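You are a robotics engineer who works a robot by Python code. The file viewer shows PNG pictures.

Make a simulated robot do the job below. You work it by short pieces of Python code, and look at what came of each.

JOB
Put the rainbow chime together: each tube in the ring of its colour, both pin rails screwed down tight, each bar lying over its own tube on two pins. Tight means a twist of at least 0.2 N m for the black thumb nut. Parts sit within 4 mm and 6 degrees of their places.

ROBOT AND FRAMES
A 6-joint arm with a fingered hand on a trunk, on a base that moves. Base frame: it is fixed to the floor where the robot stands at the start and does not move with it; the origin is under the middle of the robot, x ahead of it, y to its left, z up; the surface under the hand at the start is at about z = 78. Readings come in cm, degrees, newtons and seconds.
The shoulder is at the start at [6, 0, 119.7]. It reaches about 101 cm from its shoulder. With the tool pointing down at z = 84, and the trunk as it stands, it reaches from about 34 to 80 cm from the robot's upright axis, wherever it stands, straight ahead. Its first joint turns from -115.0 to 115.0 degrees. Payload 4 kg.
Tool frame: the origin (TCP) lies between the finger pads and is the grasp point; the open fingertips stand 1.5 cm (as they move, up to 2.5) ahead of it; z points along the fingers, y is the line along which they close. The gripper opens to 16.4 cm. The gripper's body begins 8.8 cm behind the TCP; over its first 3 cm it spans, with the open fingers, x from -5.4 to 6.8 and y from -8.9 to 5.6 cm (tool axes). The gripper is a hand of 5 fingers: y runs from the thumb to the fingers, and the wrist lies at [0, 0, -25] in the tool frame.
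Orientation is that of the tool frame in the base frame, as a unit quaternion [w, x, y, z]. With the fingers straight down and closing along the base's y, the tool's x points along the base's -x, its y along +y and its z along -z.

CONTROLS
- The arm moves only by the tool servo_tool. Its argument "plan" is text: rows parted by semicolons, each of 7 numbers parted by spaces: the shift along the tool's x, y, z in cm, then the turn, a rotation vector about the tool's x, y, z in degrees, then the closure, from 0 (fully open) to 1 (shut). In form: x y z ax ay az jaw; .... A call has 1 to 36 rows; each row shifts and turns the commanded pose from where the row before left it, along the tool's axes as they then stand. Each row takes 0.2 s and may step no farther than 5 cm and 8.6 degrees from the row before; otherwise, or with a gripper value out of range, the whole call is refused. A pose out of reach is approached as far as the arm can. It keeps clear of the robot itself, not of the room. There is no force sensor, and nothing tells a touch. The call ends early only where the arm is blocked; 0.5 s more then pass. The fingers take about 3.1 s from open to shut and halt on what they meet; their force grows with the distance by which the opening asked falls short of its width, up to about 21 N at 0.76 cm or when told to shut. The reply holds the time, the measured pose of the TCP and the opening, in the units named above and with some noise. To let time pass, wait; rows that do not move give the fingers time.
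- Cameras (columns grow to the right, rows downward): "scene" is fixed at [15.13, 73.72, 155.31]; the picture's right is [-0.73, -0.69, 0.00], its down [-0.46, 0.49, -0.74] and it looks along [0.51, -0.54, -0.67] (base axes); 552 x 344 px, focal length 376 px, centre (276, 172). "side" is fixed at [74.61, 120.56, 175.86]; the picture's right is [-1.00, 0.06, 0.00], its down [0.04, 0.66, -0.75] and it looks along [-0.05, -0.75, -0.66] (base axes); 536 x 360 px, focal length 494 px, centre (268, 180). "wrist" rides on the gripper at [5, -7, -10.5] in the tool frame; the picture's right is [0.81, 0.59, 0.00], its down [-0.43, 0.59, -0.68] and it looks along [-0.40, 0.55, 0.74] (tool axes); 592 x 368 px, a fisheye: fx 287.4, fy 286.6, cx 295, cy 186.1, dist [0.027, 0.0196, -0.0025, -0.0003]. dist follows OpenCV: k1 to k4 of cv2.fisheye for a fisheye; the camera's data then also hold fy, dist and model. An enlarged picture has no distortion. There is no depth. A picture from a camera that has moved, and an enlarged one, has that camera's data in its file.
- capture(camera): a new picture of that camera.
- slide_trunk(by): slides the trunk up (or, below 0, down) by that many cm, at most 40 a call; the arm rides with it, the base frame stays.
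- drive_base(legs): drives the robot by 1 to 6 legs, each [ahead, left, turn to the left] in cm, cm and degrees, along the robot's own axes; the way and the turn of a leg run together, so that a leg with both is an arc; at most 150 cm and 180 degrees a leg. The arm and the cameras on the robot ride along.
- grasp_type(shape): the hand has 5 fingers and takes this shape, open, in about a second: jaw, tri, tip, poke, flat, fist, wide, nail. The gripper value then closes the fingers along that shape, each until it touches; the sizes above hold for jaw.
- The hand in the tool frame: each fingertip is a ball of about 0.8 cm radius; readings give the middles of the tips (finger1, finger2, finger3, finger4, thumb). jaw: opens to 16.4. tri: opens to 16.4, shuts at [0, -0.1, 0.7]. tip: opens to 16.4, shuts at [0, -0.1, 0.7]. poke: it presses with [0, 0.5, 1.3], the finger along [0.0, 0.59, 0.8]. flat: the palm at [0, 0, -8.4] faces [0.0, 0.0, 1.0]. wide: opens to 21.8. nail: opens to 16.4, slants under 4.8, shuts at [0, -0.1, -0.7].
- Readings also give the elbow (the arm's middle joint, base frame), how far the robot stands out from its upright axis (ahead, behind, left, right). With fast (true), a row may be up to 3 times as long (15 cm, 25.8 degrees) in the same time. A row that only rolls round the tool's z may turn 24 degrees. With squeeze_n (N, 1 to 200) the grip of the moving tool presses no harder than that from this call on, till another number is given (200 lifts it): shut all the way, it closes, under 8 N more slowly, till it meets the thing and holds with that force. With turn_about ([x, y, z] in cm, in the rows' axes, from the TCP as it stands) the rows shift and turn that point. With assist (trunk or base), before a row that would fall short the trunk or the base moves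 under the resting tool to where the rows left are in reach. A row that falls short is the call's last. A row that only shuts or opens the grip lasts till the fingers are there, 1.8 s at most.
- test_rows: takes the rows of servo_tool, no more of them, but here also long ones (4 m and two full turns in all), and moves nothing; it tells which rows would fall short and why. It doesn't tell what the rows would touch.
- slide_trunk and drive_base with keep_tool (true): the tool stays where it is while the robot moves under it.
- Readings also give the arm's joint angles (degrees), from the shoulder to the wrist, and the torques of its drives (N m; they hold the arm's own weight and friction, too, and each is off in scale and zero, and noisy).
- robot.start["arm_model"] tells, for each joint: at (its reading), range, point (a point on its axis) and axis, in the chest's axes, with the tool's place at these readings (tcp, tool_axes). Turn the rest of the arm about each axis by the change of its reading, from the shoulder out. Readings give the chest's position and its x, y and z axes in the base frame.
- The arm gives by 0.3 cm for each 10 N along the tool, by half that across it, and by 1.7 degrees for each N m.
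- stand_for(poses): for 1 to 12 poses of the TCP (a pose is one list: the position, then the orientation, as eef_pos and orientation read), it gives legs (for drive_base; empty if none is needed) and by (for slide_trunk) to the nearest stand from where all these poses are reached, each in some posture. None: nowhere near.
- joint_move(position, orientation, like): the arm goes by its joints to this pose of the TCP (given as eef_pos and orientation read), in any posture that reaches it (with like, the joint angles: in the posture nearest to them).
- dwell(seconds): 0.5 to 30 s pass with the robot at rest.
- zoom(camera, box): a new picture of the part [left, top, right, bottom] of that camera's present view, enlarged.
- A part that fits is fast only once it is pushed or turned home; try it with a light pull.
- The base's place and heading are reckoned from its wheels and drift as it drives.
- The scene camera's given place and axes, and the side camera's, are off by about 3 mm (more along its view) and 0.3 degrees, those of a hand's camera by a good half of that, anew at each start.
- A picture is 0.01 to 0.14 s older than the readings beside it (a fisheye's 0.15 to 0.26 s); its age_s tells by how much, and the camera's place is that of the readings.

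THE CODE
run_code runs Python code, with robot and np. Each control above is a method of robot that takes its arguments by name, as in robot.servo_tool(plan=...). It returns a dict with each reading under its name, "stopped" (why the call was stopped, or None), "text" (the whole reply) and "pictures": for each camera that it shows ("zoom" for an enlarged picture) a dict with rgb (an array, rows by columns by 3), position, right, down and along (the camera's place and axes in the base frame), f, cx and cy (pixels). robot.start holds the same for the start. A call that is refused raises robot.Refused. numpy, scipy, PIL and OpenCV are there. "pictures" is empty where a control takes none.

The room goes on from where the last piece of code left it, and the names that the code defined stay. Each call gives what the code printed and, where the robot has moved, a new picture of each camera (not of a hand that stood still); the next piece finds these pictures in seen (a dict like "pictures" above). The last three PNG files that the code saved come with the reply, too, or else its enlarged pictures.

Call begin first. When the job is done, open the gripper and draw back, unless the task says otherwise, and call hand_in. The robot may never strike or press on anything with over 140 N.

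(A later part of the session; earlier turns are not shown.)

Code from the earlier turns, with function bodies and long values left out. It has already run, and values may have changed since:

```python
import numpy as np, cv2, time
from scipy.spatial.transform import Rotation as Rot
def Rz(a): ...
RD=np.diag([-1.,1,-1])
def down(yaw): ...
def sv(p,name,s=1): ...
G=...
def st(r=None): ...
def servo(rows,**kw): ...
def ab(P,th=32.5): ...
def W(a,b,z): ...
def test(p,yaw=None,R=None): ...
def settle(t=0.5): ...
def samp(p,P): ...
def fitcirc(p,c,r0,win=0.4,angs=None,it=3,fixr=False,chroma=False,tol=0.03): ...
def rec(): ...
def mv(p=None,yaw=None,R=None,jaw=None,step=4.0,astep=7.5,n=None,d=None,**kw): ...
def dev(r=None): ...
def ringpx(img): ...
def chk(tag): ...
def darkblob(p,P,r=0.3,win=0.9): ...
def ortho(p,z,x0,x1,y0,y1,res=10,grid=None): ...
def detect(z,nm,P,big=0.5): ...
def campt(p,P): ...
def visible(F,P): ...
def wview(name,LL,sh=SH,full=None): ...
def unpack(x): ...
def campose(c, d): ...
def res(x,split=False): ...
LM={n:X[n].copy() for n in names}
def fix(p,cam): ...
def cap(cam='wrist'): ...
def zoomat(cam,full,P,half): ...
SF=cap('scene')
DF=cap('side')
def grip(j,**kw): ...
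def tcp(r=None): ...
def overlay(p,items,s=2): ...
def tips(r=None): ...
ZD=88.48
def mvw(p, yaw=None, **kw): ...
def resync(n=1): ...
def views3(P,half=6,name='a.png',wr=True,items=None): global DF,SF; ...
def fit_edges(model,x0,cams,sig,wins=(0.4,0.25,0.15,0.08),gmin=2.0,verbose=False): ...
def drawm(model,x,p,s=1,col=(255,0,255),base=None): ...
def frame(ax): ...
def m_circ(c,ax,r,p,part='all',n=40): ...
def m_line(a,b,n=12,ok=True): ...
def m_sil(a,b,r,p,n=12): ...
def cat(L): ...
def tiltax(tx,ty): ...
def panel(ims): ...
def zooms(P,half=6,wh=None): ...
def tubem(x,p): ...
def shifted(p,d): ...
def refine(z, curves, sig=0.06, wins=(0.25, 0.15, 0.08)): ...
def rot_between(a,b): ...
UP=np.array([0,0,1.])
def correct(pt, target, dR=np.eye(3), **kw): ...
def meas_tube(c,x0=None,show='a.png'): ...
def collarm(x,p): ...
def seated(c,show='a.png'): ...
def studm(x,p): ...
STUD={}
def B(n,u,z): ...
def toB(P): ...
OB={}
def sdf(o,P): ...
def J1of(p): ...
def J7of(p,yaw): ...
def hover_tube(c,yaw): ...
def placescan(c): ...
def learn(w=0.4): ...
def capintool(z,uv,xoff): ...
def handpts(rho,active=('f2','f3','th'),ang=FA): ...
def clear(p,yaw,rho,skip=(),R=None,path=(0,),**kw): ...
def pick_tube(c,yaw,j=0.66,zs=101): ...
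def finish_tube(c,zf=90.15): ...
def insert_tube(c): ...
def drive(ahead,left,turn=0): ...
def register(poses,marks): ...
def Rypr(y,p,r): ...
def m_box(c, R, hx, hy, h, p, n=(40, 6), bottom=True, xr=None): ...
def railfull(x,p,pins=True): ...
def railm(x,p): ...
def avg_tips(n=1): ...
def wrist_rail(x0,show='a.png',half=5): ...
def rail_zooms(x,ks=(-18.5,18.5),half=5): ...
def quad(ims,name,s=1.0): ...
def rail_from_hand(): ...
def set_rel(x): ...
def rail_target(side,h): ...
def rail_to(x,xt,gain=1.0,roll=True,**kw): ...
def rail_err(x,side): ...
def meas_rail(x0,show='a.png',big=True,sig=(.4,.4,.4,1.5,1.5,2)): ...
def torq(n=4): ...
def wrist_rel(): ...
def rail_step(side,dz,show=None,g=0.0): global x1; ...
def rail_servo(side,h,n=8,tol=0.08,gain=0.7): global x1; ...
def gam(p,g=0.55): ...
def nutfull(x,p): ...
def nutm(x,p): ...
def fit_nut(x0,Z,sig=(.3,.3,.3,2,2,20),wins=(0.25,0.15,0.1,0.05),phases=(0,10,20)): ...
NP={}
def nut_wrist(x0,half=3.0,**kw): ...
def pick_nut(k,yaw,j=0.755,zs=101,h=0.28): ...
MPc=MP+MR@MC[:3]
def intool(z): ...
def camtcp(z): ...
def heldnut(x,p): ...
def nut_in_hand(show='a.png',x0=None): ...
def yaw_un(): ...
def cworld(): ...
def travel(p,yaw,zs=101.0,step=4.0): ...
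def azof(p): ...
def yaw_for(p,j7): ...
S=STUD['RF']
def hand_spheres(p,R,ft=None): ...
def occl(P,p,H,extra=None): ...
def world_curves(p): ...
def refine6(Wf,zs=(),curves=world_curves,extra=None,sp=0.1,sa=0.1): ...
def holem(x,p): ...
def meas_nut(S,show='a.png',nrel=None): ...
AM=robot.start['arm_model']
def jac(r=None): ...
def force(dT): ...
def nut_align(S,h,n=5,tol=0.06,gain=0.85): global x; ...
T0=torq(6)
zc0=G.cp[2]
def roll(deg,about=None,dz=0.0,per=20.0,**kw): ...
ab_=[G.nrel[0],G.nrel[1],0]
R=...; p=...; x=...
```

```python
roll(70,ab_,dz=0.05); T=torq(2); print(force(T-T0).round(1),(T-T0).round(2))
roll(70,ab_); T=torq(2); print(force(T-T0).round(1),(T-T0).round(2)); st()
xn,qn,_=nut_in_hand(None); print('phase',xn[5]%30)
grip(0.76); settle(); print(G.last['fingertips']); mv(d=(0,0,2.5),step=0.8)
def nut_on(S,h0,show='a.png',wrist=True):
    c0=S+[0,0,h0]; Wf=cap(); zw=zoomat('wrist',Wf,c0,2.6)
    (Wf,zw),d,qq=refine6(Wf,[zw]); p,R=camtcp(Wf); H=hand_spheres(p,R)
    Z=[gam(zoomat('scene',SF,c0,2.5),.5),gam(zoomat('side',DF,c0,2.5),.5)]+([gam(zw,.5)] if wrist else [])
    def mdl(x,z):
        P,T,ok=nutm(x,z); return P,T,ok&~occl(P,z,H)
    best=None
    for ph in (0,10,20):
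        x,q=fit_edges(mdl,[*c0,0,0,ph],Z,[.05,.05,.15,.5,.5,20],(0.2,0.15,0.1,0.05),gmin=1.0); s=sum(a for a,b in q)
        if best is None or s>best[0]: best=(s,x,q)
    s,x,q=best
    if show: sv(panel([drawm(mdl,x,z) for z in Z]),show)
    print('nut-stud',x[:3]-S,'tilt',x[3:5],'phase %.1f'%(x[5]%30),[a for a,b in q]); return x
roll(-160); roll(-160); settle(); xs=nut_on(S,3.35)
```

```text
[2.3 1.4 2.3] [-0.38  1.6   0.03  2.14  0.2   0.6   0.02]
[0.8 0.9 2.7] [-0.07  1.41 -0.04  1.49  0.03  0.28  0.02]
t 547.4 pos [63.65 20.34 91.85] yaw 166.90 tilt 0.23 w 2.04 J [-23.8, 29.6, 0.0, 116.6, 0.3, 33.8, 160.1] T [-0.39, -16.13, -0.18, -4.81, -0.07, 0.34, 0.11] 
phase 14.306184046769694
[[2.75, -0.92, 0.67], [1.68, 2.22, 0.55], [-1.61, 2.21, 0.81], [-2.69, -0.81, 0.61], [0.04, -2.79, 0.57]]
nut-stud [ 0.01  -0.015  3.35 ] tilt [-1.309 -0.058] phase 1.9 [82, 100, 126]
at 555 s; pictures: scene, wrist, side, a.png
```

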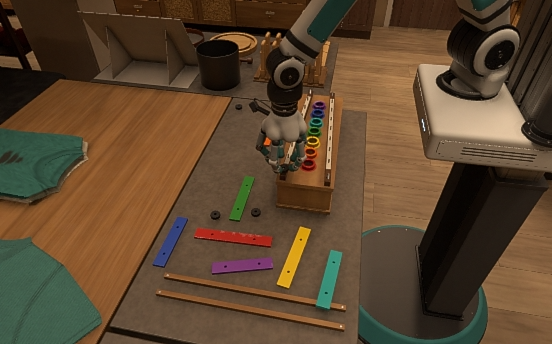

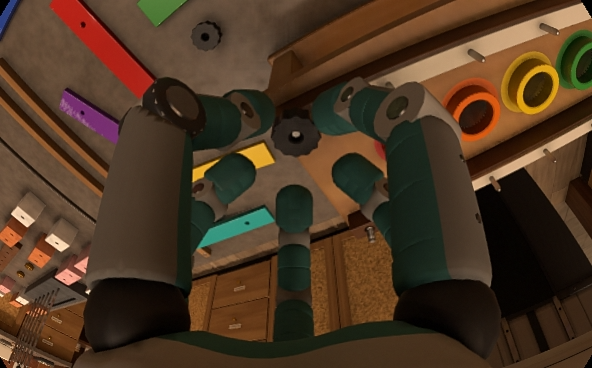

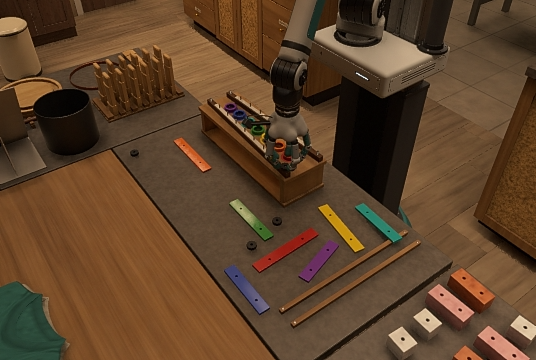

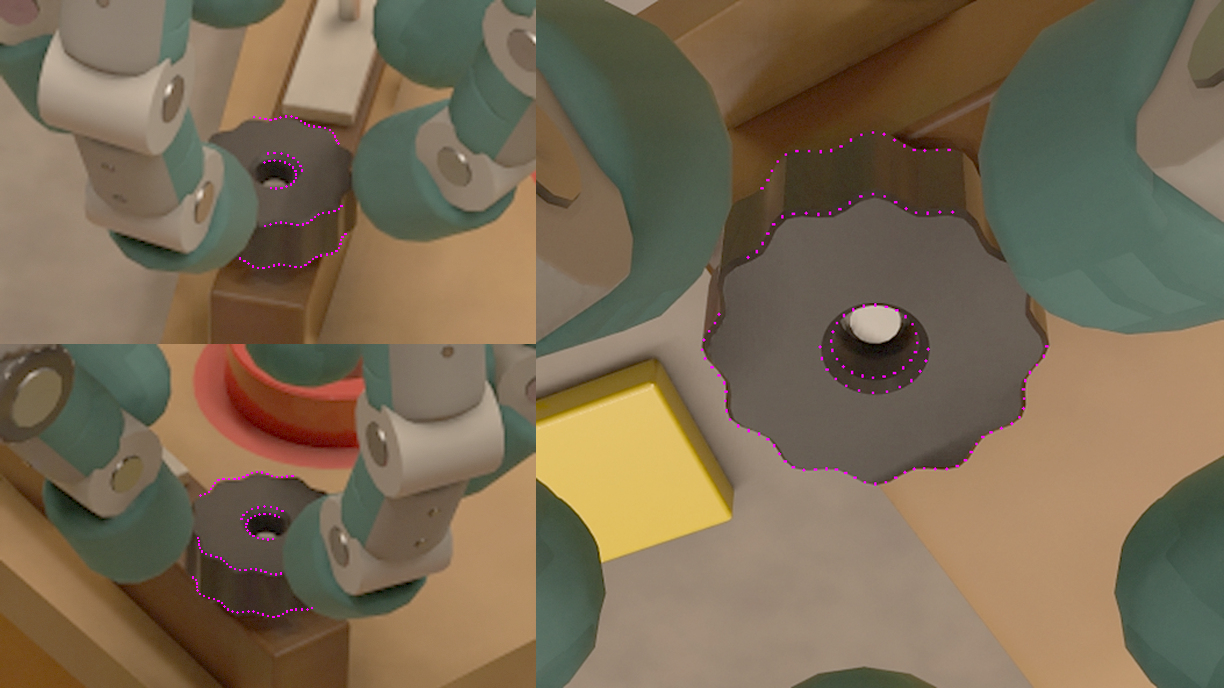

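```python
def hand_now():
    Wf=cap(); (Wf,),d,qq=refine6(Wf); return camtcp(Wf)
def regrip(S,htop,up=0.33,sq=14):
    p,R=hand_now(); tgt=S+[0,0,htop+up]-R@np.array([0.03,0.1,0])
    mv(d=tgt-p,step=0.8); settle(); p,R=hand_now(); e=tgt-p
    if np.linalg.norm(e)>0.12: mv(d=0.8*e); settle(); p,R=hand_now()
    G.T0=torq(4); print('hand-target',(p-tgt).round(2),'T0',G.T0.round(2))
    grip(1.0,squeeze_n=sq); T=torq(2); G.about=R.T@(S+[0,0,htop]-p); G.about[2]=0
    print('closed',G.last['gripper_width'],'F',force(T-G.T0).round(1),'T7 %.3f'%(T-G.T0)[6],'about',G.about.round(2))
def stroke(total,step=20,lim=0.12,n=1):
    done=0
    while done<total-1e-6 and G.last['joint angles'][6]+step<168:
        roll(step,G.about); done+=step; T=torq(n); t7=(T-G.T0)[6]; F=force(T-G.T0)
        print(' %d: J7 %.1f T7 %.3f F'%(done,G.last['joint angles'][6],t7),F.round(1),'yawlag %.2f'%dev()[1][2])
        if abs(t7)>lim or np.linalg.norm(F)>12: return done,t7
    return done,t7
regrip(S,3.35); print(stroke(320,40))
```

```text
hand-target [0.   0.09 0.01] T0 [ -0.35 -17.71  -0.09  -6.1   -0.09   0.08   0.08]
closed 2.12 F [-1.4 -1.7 -1. ] T7 0.012 about [0.1  0.15 0.  ]
 40: J7 -119.7 T7 -0.018 F [-0.7 -0.4 -0.4] yawlag 0.09
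 80: J7 -79.8 T7 0.003 F [ 1.3  2.8 -3.1] yawlag -0.07
 120: J7 -39.9 T7 0.003 F [ 1.9  2.5 -3.2] yawlag 0.12
 160: J7 0.4 T7 -0.007 F [ 2.   2.6 -2.8] yawlag -0.23
 200: J7 40.4 T7 0.033 F [ 4.6  0.7 -2.7] yawlag -0.41
 240: J7 80.7 T7 0.003 F [ 5.   0.5 -2.7] yawlag -0.40
 280: J7 120.8 T7 0.033 F [ 4.2  0.2 -2.6] yawlag -0.17
 320: J7 160.9 T7 0.012 F [ 2.9 -1.2 -2.4] yawlag -0.32
(320, np.float64(0.012499999999999997))
at 572 s; pictures: scene, wrist, side
```

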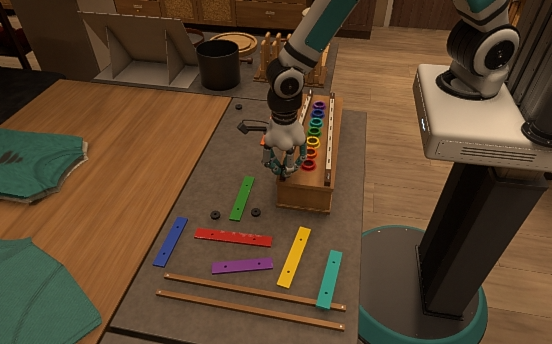

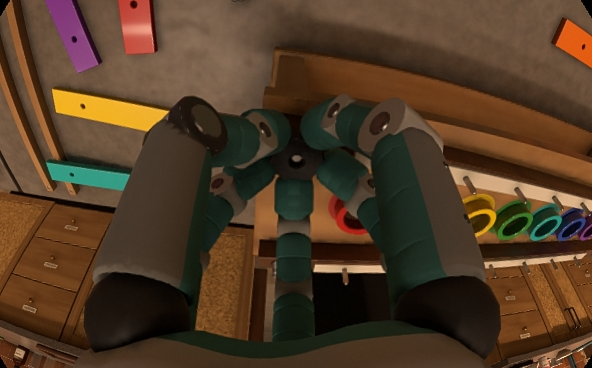

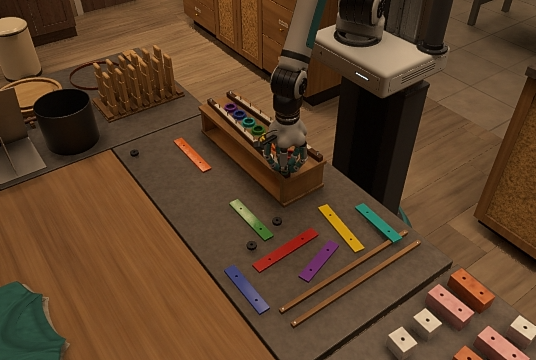

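```python
def unwind(j7=-160):
    grip(0.76); settle(); mv(d=(0,0,2.5),step=0.8)
    a=j7-G.last['joint angles'][6]
    roll(a); settle()
def stroke(total,step=20,lim=0.12,n=1,relief=0.02):
    done=0; t7=0
    while done<total-1e-6 and G.last['joint angles'][6]+step<168:
        roll(step,G.about); done+=step; T=torq(n); t7=(T-G.T0)[6]; F=force(T-G.T0)
        print(' %d: J7 %.1f T7 %.3f F'%(done,G.last['joint angles'][6],t7),F.round(1),'yawlag %.2f'%dev()[1][2])
        if abs(t7)>lim or np.linalg.norm(F)>12: return done,t7
        if np.linalg.norm(F)>2.5: mv(d=np.clip(relief*F,-.12,.12))
    return done,t7
unwind(); xs=nut_on(S,3.22)
def boxcheck():
    o=[]
    for c in ('red','purple'):
        rc=LM['ring_'+c]; Z=[zoomat('scene',SF,rc,4),zoomat('side',DF,rc,4)]
        x,q=fit_edges(lambda x,p:m_circ(np.array([x[0],x[1],ZD]),UP,2.375,p,'near',n=60),rc[:2],Z,[.3,.3]); o.append((x-rc[:2]).round(2)); o.append([a for a,b in q])
    print('box',o)
boxcheck()
```

```text
nut-stud [-0.002 -0.003  3.272] tilt [-1.47  -0.014] phase 12.1 [84, 110, 120]
box [array([0.01, 0.01]), [27, 20], array([ 0.  , -0.01]), [20, 15]]
at 580 s; pictures: scene, wrist, side, a.png
```

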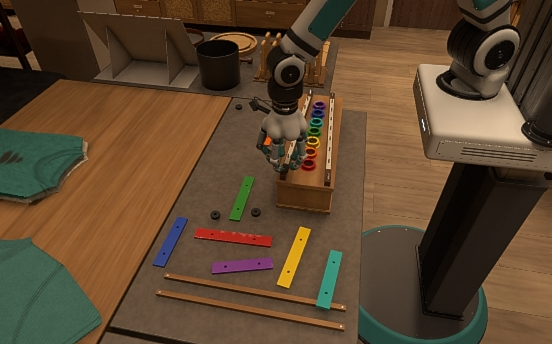

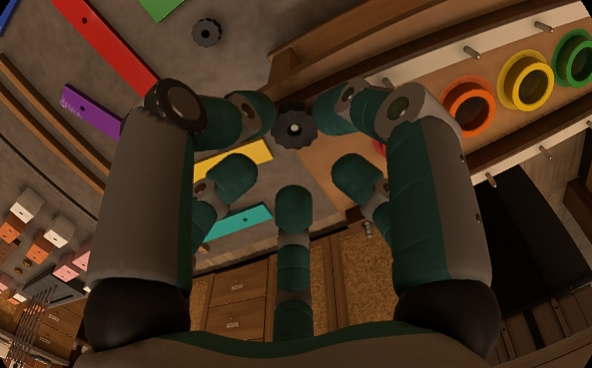

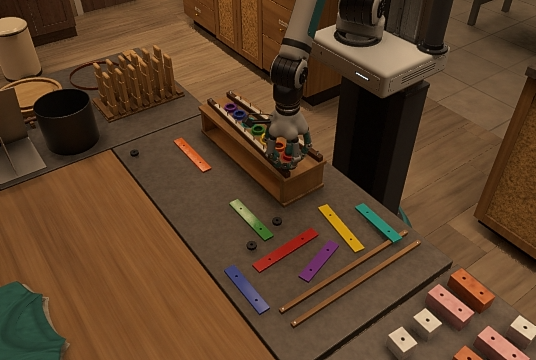

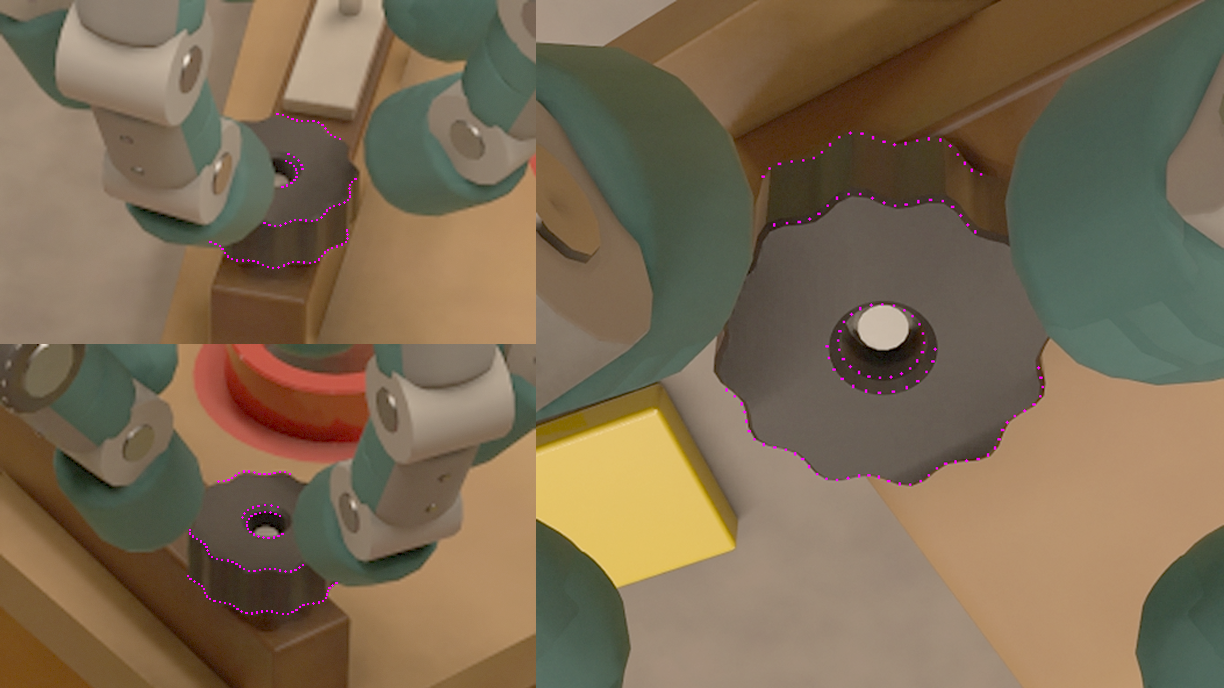

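```python
regrip(S,3.27,sq=16); d,t7=stroke(320,20)
if abs(t7)<0.12:
    unwind(); xs=nut_on(S,3.18)
```

```text
hand-target [-0.04 -0.    0.04] T0 [ -0.33 -17.7   -0.11  -6.06  -0.08   0.07   0.08]
closed 1.83 F [ 1.4  1.  -0.7] T7 0.005 about [0.05 0.07 0.  ]
 20: J7 -140.3 T7 -0.025 F [ 1.4  2.2 -0.6] yawlag 0.17
 40: J7 -119.9 T7 -0.005 F [ 0.   0.7 -0.2] yawlag -0.08
 60: J7 -100.9 T7 -0.015 F [0.1 0.7 0.4] yawlag -0.08
 80: J7 -80.8 T7 0.015 F [ 1.8  1.8 -0.3] yawlag 0.16
 100: J7 -60.5 T7 -0.015 F [-0.7  0.5  0.3] yawlag 0.17
 120: J7 -39.9 T7 -0.025 F [-1.1  0.2 -0.2] yawlag -0.15
 140: J7 -20.7 T7 -0.025 F [-1.5 -0.1  0.1] yawlag -0.23
 160: J7 -0.5 T7 0.035 F [-0.  -2.6  0.3] yawlag 0.10
 180: J7 19.3 T7 -0.025 F [-2.1  0.2 -0.3] yawlag 0.20
 200: J7 39.4 T7 -0.005 F [-4.2 -0.5  0.5] yawlag 0.24
 220: J7 59.5 T7 -0.025 F [-1.2  0.1 -0. ] yawlag 0.24
 240: J7 79.9 T7 -0.035 F [-1.   0.6 -2.8] yawlag -0.24
 260: J7 99.8 T7 -0.005 F [-0.8  1.5 -0. ] yawlag 0.05
 280: J7 119.5 T7 -0.015 F [-0.8  1.3 -0.4] yawlag 0.17
 300: J7 139.5 T7 0.055 F [ 0.9  2.6 -1.2] yawlag -0.04
 320: J7 159.5 T7 -0.005 F [ 0.4  1.8 -3. ] yawlag 0.11
nut-stud [-0.001 -0.006  3.178] tilt [-1.065 -0.077] phase 20.2 [101, 93, 129]
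at 615 s; pictures: scene, wrist, side, a.png
```

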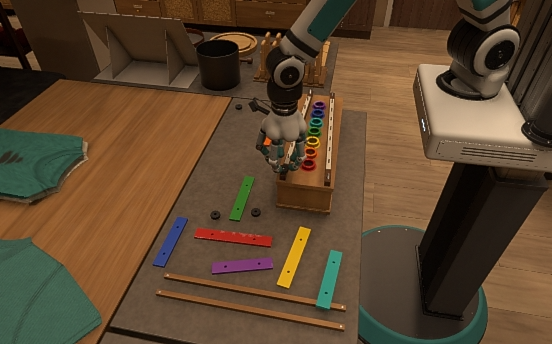

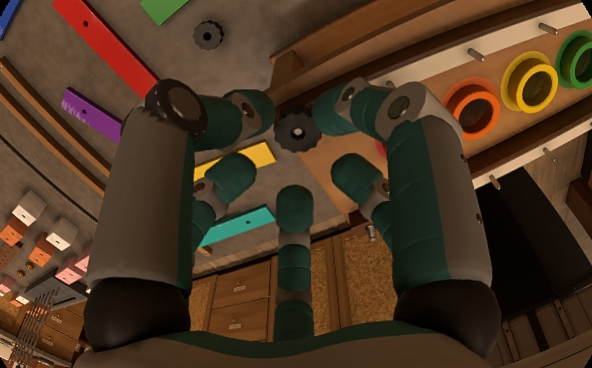

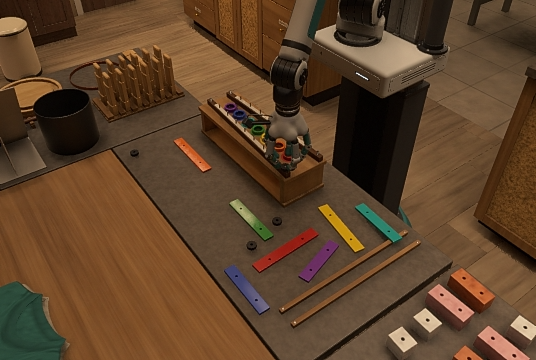

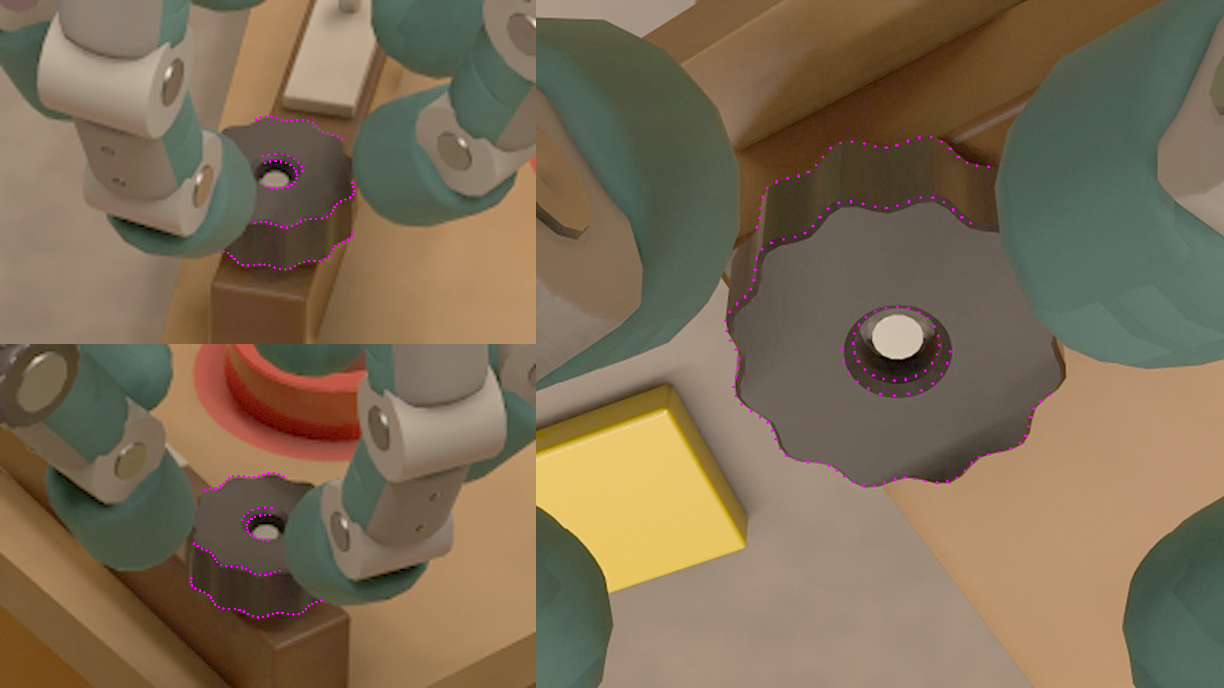

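```python
regrip(S,3.18,sq=21); d,t7=stroke(320,10,lim=0.1)
xn,qn,_=nut_in_hand('a.png'); print('phase',xn[5]%30,qn)
```

```text
hand-target [ 0.05 -0.04 -0.  ] T0 [ -0.32 -17.6   -0.12  -6.07  -0.08   0.07   0.08]
closed 1.86 F [ 0.3 -0.2 -2. ] T7 -0.030 about [-0.03  0.12  0.  ]
 10: J7 -150.0 T7 0.005 F [ 1.4  2.  -3.3] yawlag 0.08
 20: J7 -139.8 T7 0.005 F [-0.5  0.1  0.1] yawlag 0.16
 30: J7 -129.7 T7 0.045 F [ 1.3  2.3 -0.6] yawlag -0.03
 40: J7 -120.8 T7 -0.005 F [ 0.8 -0.6  0.5] yawlag 0.16
 50: J7 -110.4 T7 0.015 F [ 2.2 -2.  -0.1] yawlag 0.09
 60: J7 -100.4 T7 -0.005 F [-1.2  0.4 -2.7] yawlag -0.09
 70: J7 -90.5 T7 -0.025 F [-1.2  0.3 -3.3] yawlag 0.04
 80: J7 -80.4 T7 -0.035 F [-0.5 -0.5 -0.3] yawlag 0.19
 90: J7 -70.0 T7 0.035 F [ 3.2 -1.1 -0.5] yawlag -0.00
 100: J7 -60.6 T7 -0.005 F [-1.2 -0.1  2.2] yawlag -0.02
 110: J7 -50.7 T7 0.015 F [0.9 1.5 2. ] yawlag -0.07
 120: J7 -40.2 T7 0.005 F [-0.9  1.3  2.4] yawlag 0.13
 130: J7 -30.4 T7 0.015 F [-1.3  0.8 -0.3] yawlag 0.05
 140: J7 -20.2 T7 0.125 F [ 0.7 -1.4  0.1] yawlag 0.39
phase 13.746765677821278 94
at 639 s; pictures: scene, wrist, side, a.png
```

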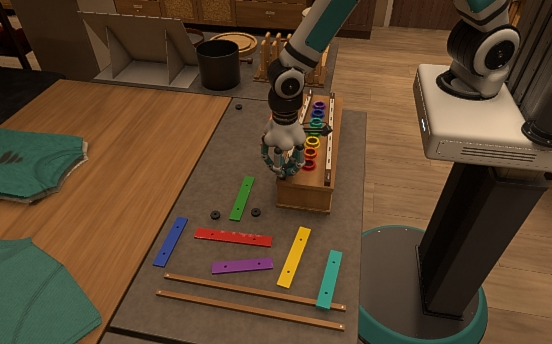

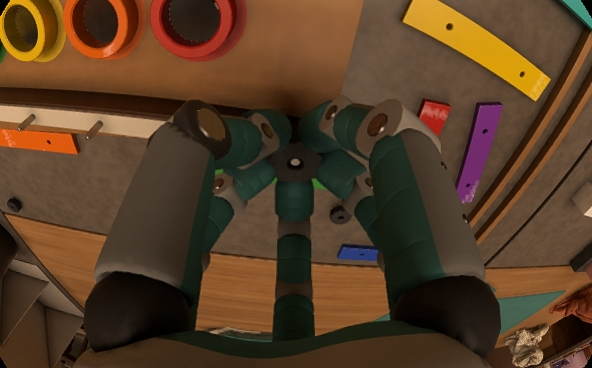

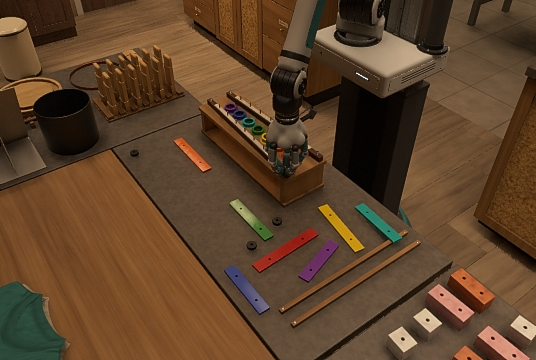

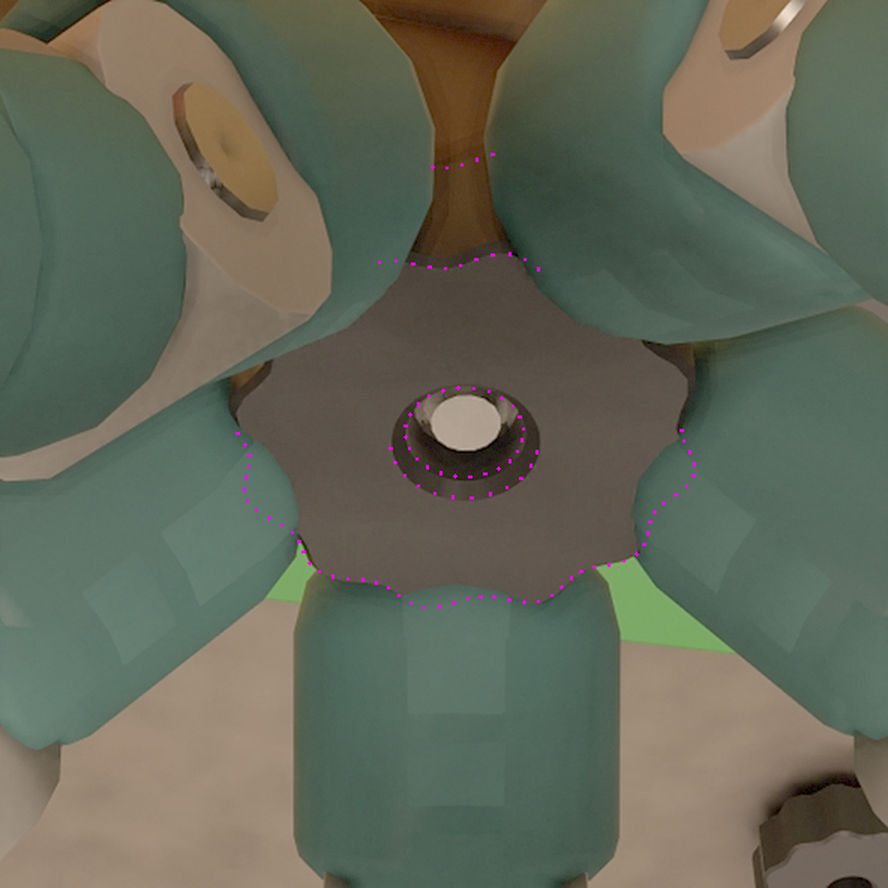

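```python
def tighten(goal=0.33,step=3,nmax=20,ph=True):
    hist=[]
    for k in range(nmax):
        if G.last['joint angles'][6]+step>169: print('joint end'); break
        roll(step,G.about); T=torq(4); t7=(T-G.T0)[6]; F=force(T-G.T0); hist.append(t7)
        phs=nut_in_hand(None)[0][5]%30 if ph else 0
        print(' J7 %.1f T7 %.3f F'%(G.last['joint angles'][6],t7),F.round(1),'yawlag %.2f'%dev()[1][2],'phase in hand %.1f'%phs)
        if t7>goal or np.linalg.norm(F)>12: break
        if np.linalg.norm(F)>3: mv(d=np.clip(0.02*F,-.12,.12))
    return hist
h=tighten(nmax=10)
```

```text
J7 -17.3 T7 0.063 F [-0.4 -0.1 -0.1] yawlag 0.40 phase in hand 13.8
 J7 -14.3 T7 0.105 F [-1.   0.6 -0.3] yawlag 0.49 phase in hand 15.4
 J7 -11.1 T7 0.100 F [-0.8  0.6 -0.2] yawlag 0.23 phase in hand 14.6
 J7 -8.3 T7 0.110 F [-1.1  0.4  2.2] yawlag 0.31 phase in hand 15.5
 J7 -5.3 T7 0.115 F [-1.1  0.9  0. ] yawlag 0.37 phase in hand 13.3
 J7 -1.7 T7 0.130 F [-0.9  0.8 -0. ] yawlag 0.06 phase in hand 13.9
 J7 1.0 T7 0.088 F [-0.6  0.5 -0.2] yawlag 0.19 phase in hand 14.4
 J7 3.8 T7 0.138 F [-0.5  0.9 -0.1] yawlag 0.55 phase in hand 14.3
 J7 6.7 T7 0.158 F [-0.7  0.7 -0.2] yawlag 0.50 phase in hand 14.0
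 J7 10.2 T7 0.180 F [-0.6  0.7 -0.1] yawlag 0.20 phase in hand 15.9
at 665 s; pictures: scene, wrist, side, 1873_zoom.png, 1880_zoom.png, 1887_zoom.png
```

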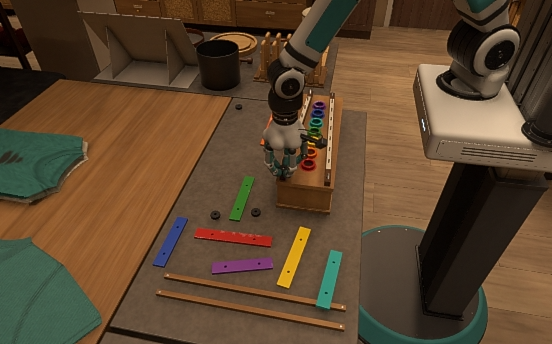

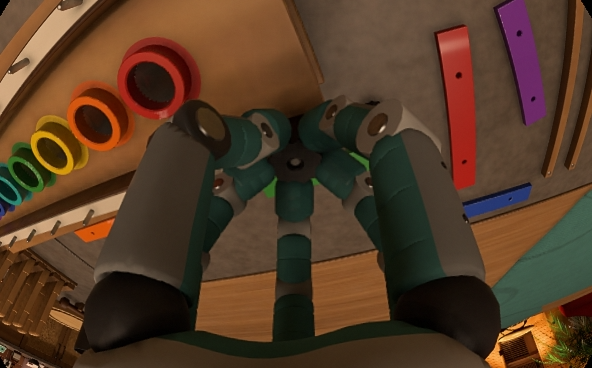

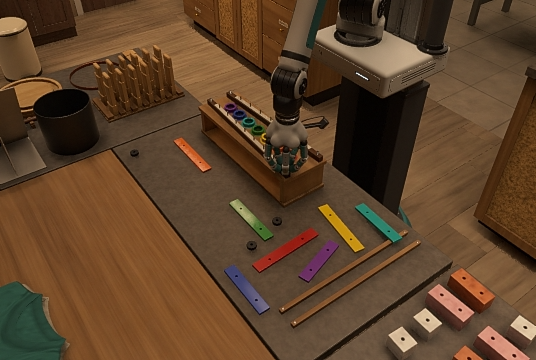

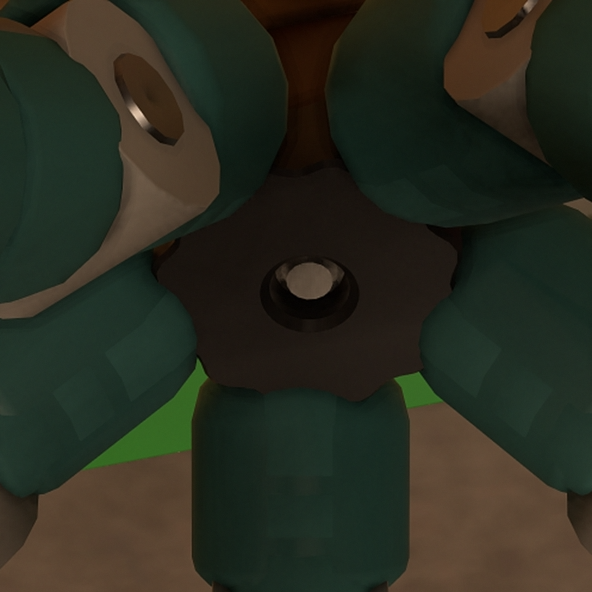

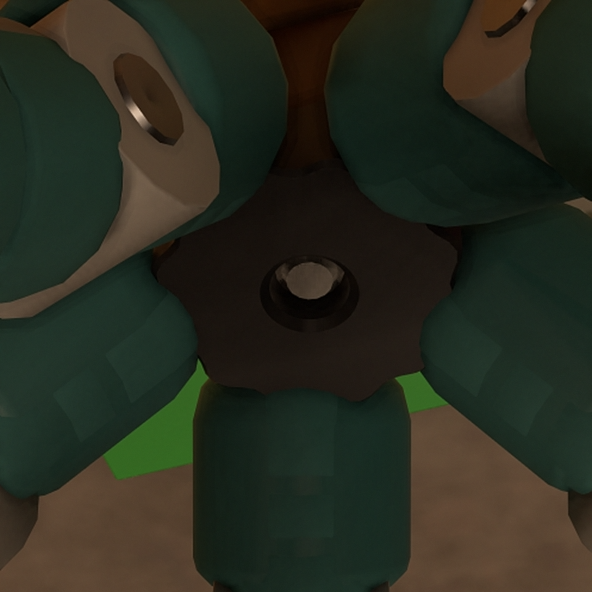

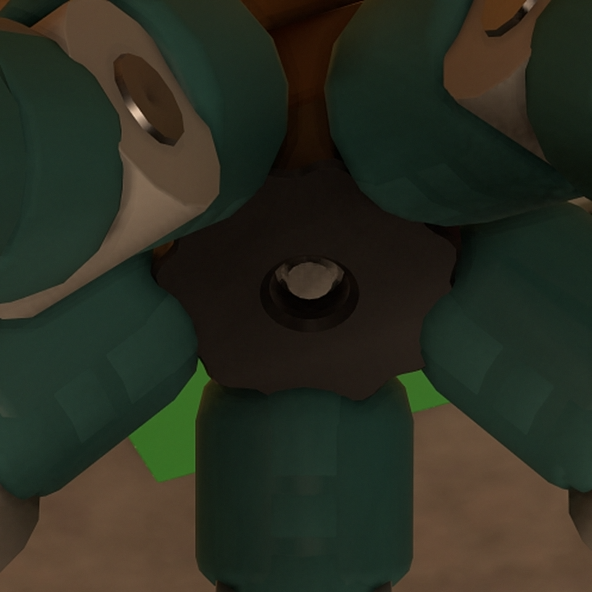

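```python
h=tighten(goal=0.32,step=5,nmax=14); sv(cap(),'a.png')
```

```text
J7 14.9 T7 0.178 F [-0.7  0.8 -0.1] yawlag 0.52 phase in hand 16.4
 J7 19.4 T7 0.185 F [-0.3 -0.6 -0. ] yawlag 0.45 phase in hand 15.6
 J7 24.8 T7 0.190 F [ 0.1 -0.2 -0.1] yawlag 0.27 phase in hand 16.4
 J7 29.6 T7 0.198 F [ 0.1 -0.1 -0.3] yawlag 0.75 phase in hand 16.6
 J7 35.0 T7 0.253 F [-2.  -1.   0.2] yawlag 0.34 phase in hand 16.4
 J7 39.6 T7 0.263 F [ 0.1 -0.5 -0.3] yawlag 0.48 phase in hand 18.0
 J7 44.7 T7 0.273 F [-0.2  0.4 -0.4] yawlag 0.41 phase in hand 13.7
 J7 49.5 T7 0.300 F [-0.2  0.5 -0.2] yawlag 0.45 phase in hand 14.9
 J7 55.0 T7 0.318 F [ 2.6 -2.3 -0.1] yawlag 0.66 phase in hand 20.2
 J7 59.7 T7 0.330 F [-0.4  0.4 -0.1] yawlag 0.64 phase in hand 20.4
at 694 s; pictures: scene, wrist, side, a.png
```

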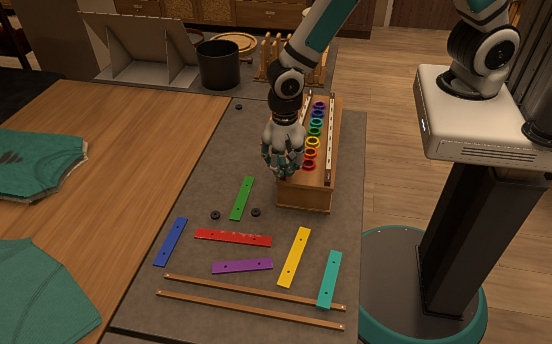

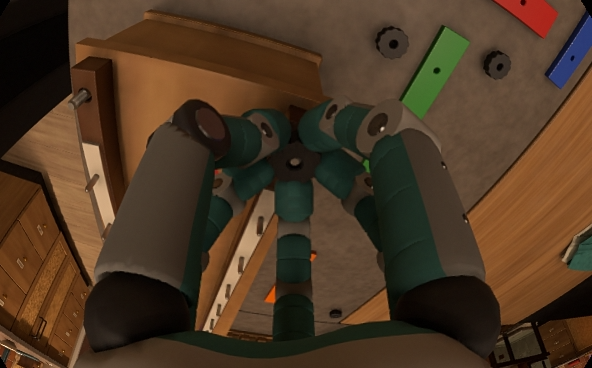

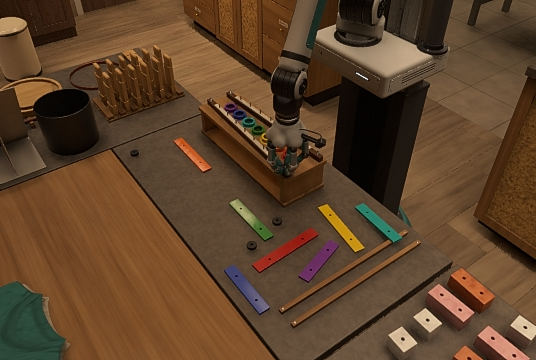

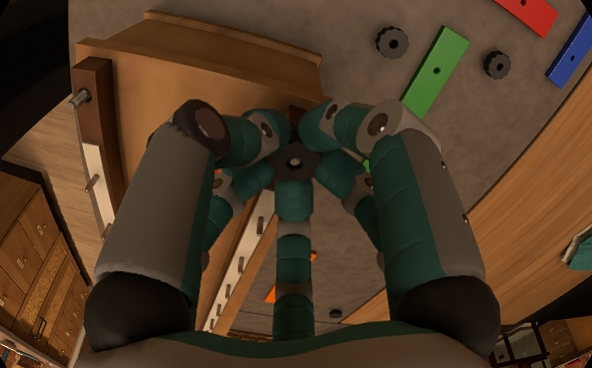

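```python
def release_nut(nm):
    S=STUD[nm]; grip(0.76); T=torq(3); print('after release T7 %.3f'%(T-G.T0)[6]); mv(d=(0,0,3.5),step=0.8); settle()
    xs=nut_on(S,3.14,'b.png'); OB['nut_'+nm]=('cyl',S[:2],1.35,ZD+1.8,xs[2]); boxcheck(); return xs
DONE={}
DONE['RF']=release_nut('RF'); mv(d=(0,0,4)); learn()
def pick_nut(k,yaw,j=0.755,zs=101,h=0.33):
    x=NP[k]; P=x[:3].copy()
    grip(j); travel(P+[0,0,3.0],yaw,zs=zs); settle(); learn(0.5); T0=torq(2)
    xx,q,z=nut_wrist(x,sig=(.3,.3,.02,.02,.02,20)); print('seen-expected',xx[:3]-P,q,'dev',dev()[0])
    assert np.linalg.norm(xx[:3]-P)<0.45 and q[0]>60
    mvw((xx[:3]+P)/2+[0,0,h],step=0.8); settle(); print('down',tcp()[0]-P,'F',force(np.array(G.last['joint torques'])-T0).round(1))
    grip(1.0,squeeze_n=12); settle(); print('width',G.last['gripper_width'],G.last['fingertips'])
    mv(d=(0,0,2),step=0.7); settle(); OB.pop('nut%d'%k,None)
    xn,q,z=nut_in_hand('a.png'); print('in hand',xn,q)
    # slide along the line of sight to the usual depth
    c=RD@xn[:3]; v=c-MPc; c=c+v*(0.1-c[2])/v[2]; G.nrel=c; print(c)
pick_nut(3,-42)
```

```text
after release T7 -0.002
nut-stud [0.017 0.011 3.142] tilt [-0.98   0.108] phase 17.1 [126, 129, 111]
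box [array([0.01, 0.02]), [29, 12], array([ 0.  , -0.01]), [20, 15]]
seen-expected [0.009 0.044 0.028] [135] dev [0.325 0.198 0.672]
down [-0.078 -0.031  0.144] F [-0.3  0.2  0.5]
width 2.05 [[1.72, -0.5, 0.77], [0.91, 1.45, 0.55], [-1.28, 1.46, 0.72], [-1.74, -0.52, 0.56], [0.06, -1.69, 0.57]]
in hand [  0.22    0.23   -0.374  -1.131  -2.853 -10.204] 102
[-0.088  0.054  0.1  ]
at 712 s; pictures: scene, wrist, side, b.png, a.png
```

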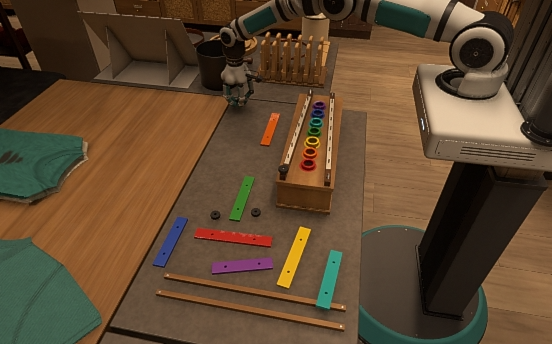

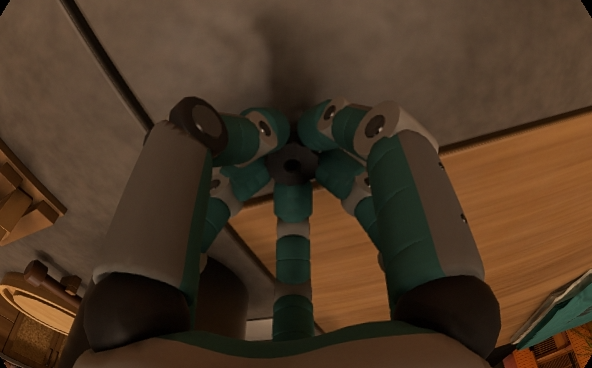

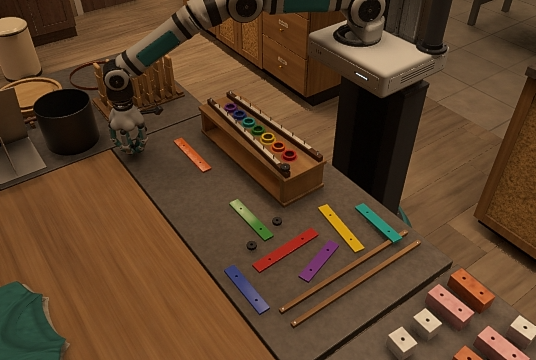

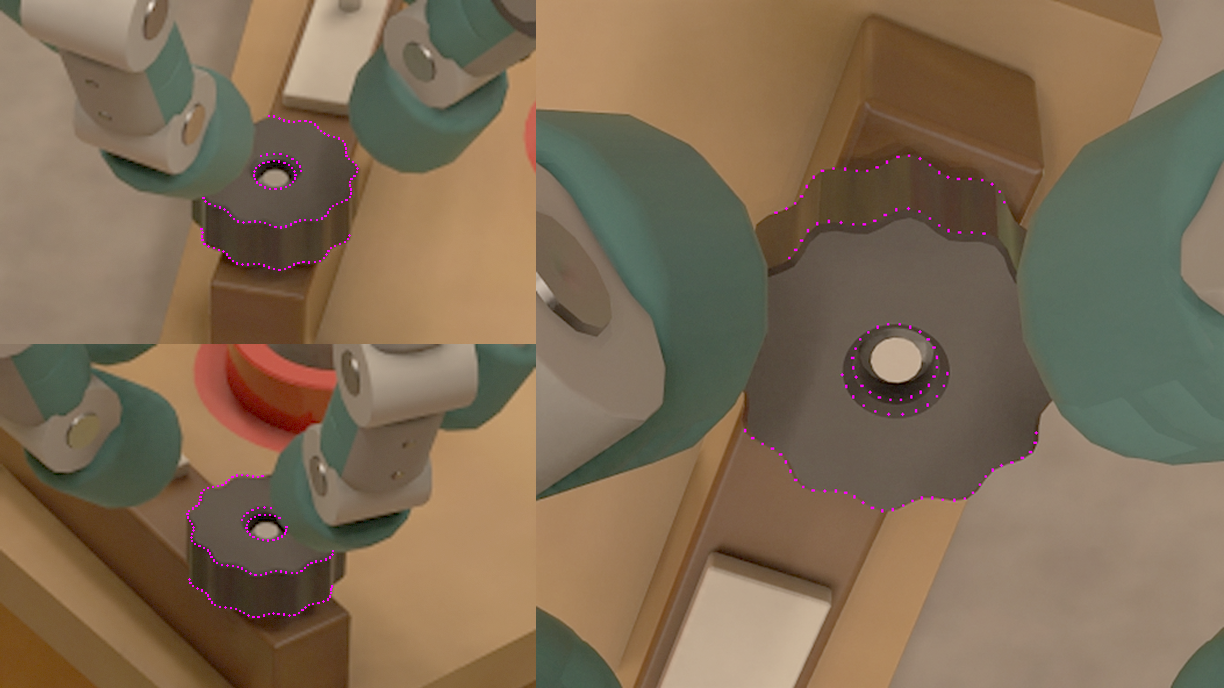

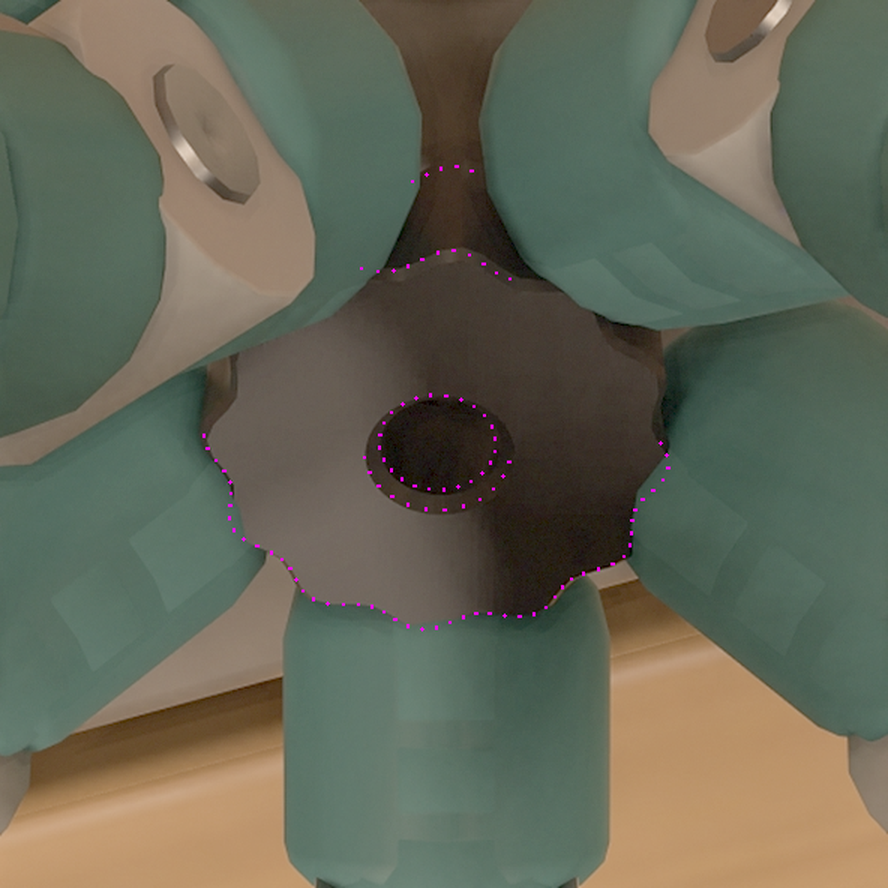

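```python
def best_yaw(S,rng=range(-162,-85,3)):
    out=[]
    for j7 in rng:
        y=yaw_for(S,j7); R=down(y); p=S+[0,0,4.5]; H=hand_spheres(p,R); s=[]
        for F in (SF,DF):
            P,T,ok=holem(p+R@G.nrel,F); s.append(int((ok&~occl(P,F,H)).sum()))
        out.append((min(s)+0.3*sum(s)-0.03*(j7+162),j7,y,s))
    b=max(out); print('yaw choice',b); return b[2]
def nut_to_stud(nm):
    global x,S,T0
    S=STUD[nm]; travel(S+[0,0,6.3],best_yaw(S),zs=99); settle(); learn(0.6)
    x,p,R,q=meas_nut(S); G.nrel=R.T@(x-p)
    ok=nut_align(S,4.6,n=7); T0=torq(4); return ok
def nut_down():
    global x
    for k in range(10):
        e=x-S; mv(d=(-0.5*e[0],-0.5*e[1],-0.2 if e[2]>3.7 else -0.12)); T=torq(2); F=force(T-T0)
        x,p,R,q=meas_nut(S); G.nrel=R.T@(x-p); print('   F',F.round(1))
        if F[2]>2.0 or np.linalg.norm(F)>7: break
    return x[2]-S[2],F
print(nut_to_stud('PF'))
```

```text
yaw choice (5.91, -159, np.float64(73.36415560058154), [0, 20])
cam [ 0.02 -0.1  -0.05 -0.01  0.02  0.08] [119, 6, 27] | nut in tool [-0.089  0.11   0.094] [0, 21, 36] | nut-stud [-0.105  0.035  6.037] hand tilt [-0.12  0.  ]
cam [ 0.04 -0.04  0.01 -0.01  0.01  0.02] [72, 2, 12] | nut in tool [-0.078  0.102  0.076] [0, 22, 36] | nut-stud [-0.067 -0.031  4.661] hand tilt [-0.09 -0.01]
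cam [ 0.01 -0.04 -0.14 -0.06 -0.03  0.03] [66, 2, 13] | nut in tool [-0.084  0.111  0.088] [0, 22, 36] | nut-stud [0.015 0.024 4.531] hand tilt [-0.05  0.02]
True
at 724 s; pictures: scene, wrist, side, a.png
```

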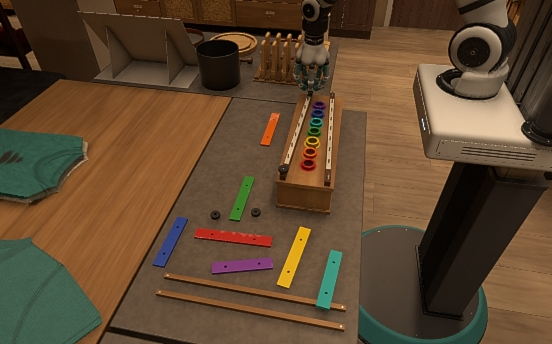

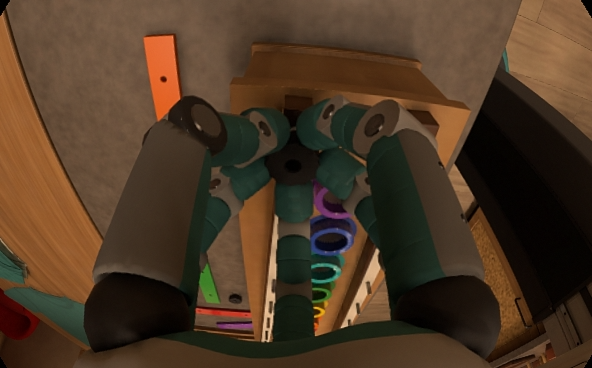

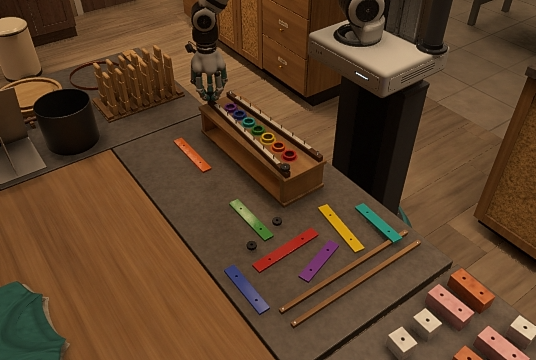

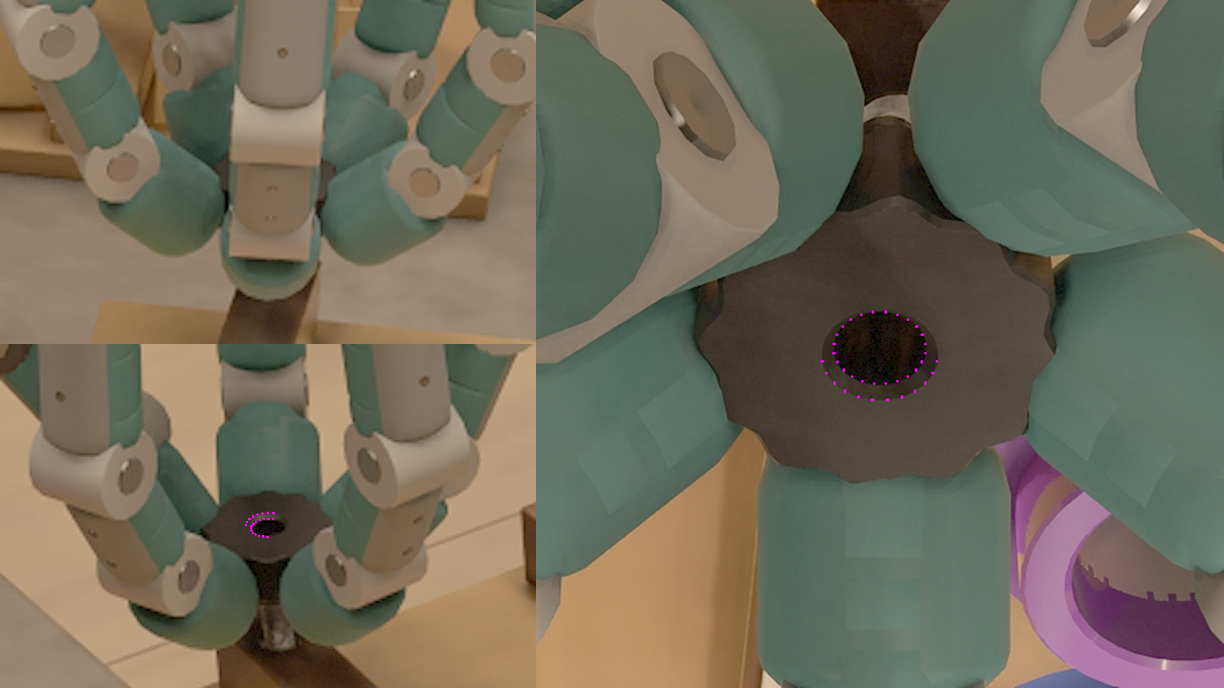

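```python
print(nut_down())
```

```text
cam [-0.02 -0.07  0.   -0.02  0.02  0.01] [71, 1, 11] | nut in tool [-0.06   0.102  0.052] [0, 21, 36] | nut-stud [ 0.005 -0.005  4.341] hand tilt [0.04 0.11]
   F [ 0.1 -0.  -0. ]
cam [-0.06 -0.01  0.03  0.    0.01  0.05] [75, 1, 12] | nut in tool [-0.059  0.092  0.041] [0, 29, 36] | nut-stud [ 0.007 -0.04   4.149] hand tilt [ 0.06 -0.03]
   F [-0.   0.1  0. ]
cam [-0.08 -0.02 -0.06 -0.    0.    0.06] [78, 1, 11] | nut in tool [-0.072  0.113  0.068] [0, 27, 35] | nut-stud [-0.051  0.01   3.929] hand tilt [-0.03  0.06]
   F [ 0.1  0.1 -0.2]
cam [ 0.04 -0.06  0.02 -0.    0.01 -0.  ] [80, 2, 13] | nut in tool [-0.069  0.11   0.063] [0, 27, 36] | nut-stud [-0.043 -0.014  3.744] hand tilt [-0.01  0.06]
   F [ 0.1  0.  -0.1]
cam [-0.09 -0.09 -0.02 -0.03  0.03  0.04] [61, 1, 10] | nut in tool [-0.089  0.126  0.104] [0, 26, 36] | nut-stud [ 0.009 -0.018  3.482] hand tilt [-0.05 -0.01]
   F [ 0.9  0.3 -0.9]
cam [-0.09 -0.09 -0.02 -0.03  0.03  0.04] [65, 1, 10] | nut in tool [-0.089  0.135  0.087] [0, 27, 36] | nut-stud [ 0.008 -0.017  3.478] hand tilt [-0.03 -0.01]
   F [0.2 0.6 1.8]
cam [-0.08 -0.09 -0.01 -0.03  0.04  0.03] [52, 1, 9] | nut in tool [-0.068  0.145  0.083] [0, 19, 36] | nut-stud [ 0.013 -0.008  3.474] hand tilt [-0.04  0.05]
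   F [-0.4 -2.6  4.4]
(np.float64(3.47384555365187), array([-0.432, -2.562,  4.424]))
at 734 s; pictures: scene, wrist, side, a.png
```

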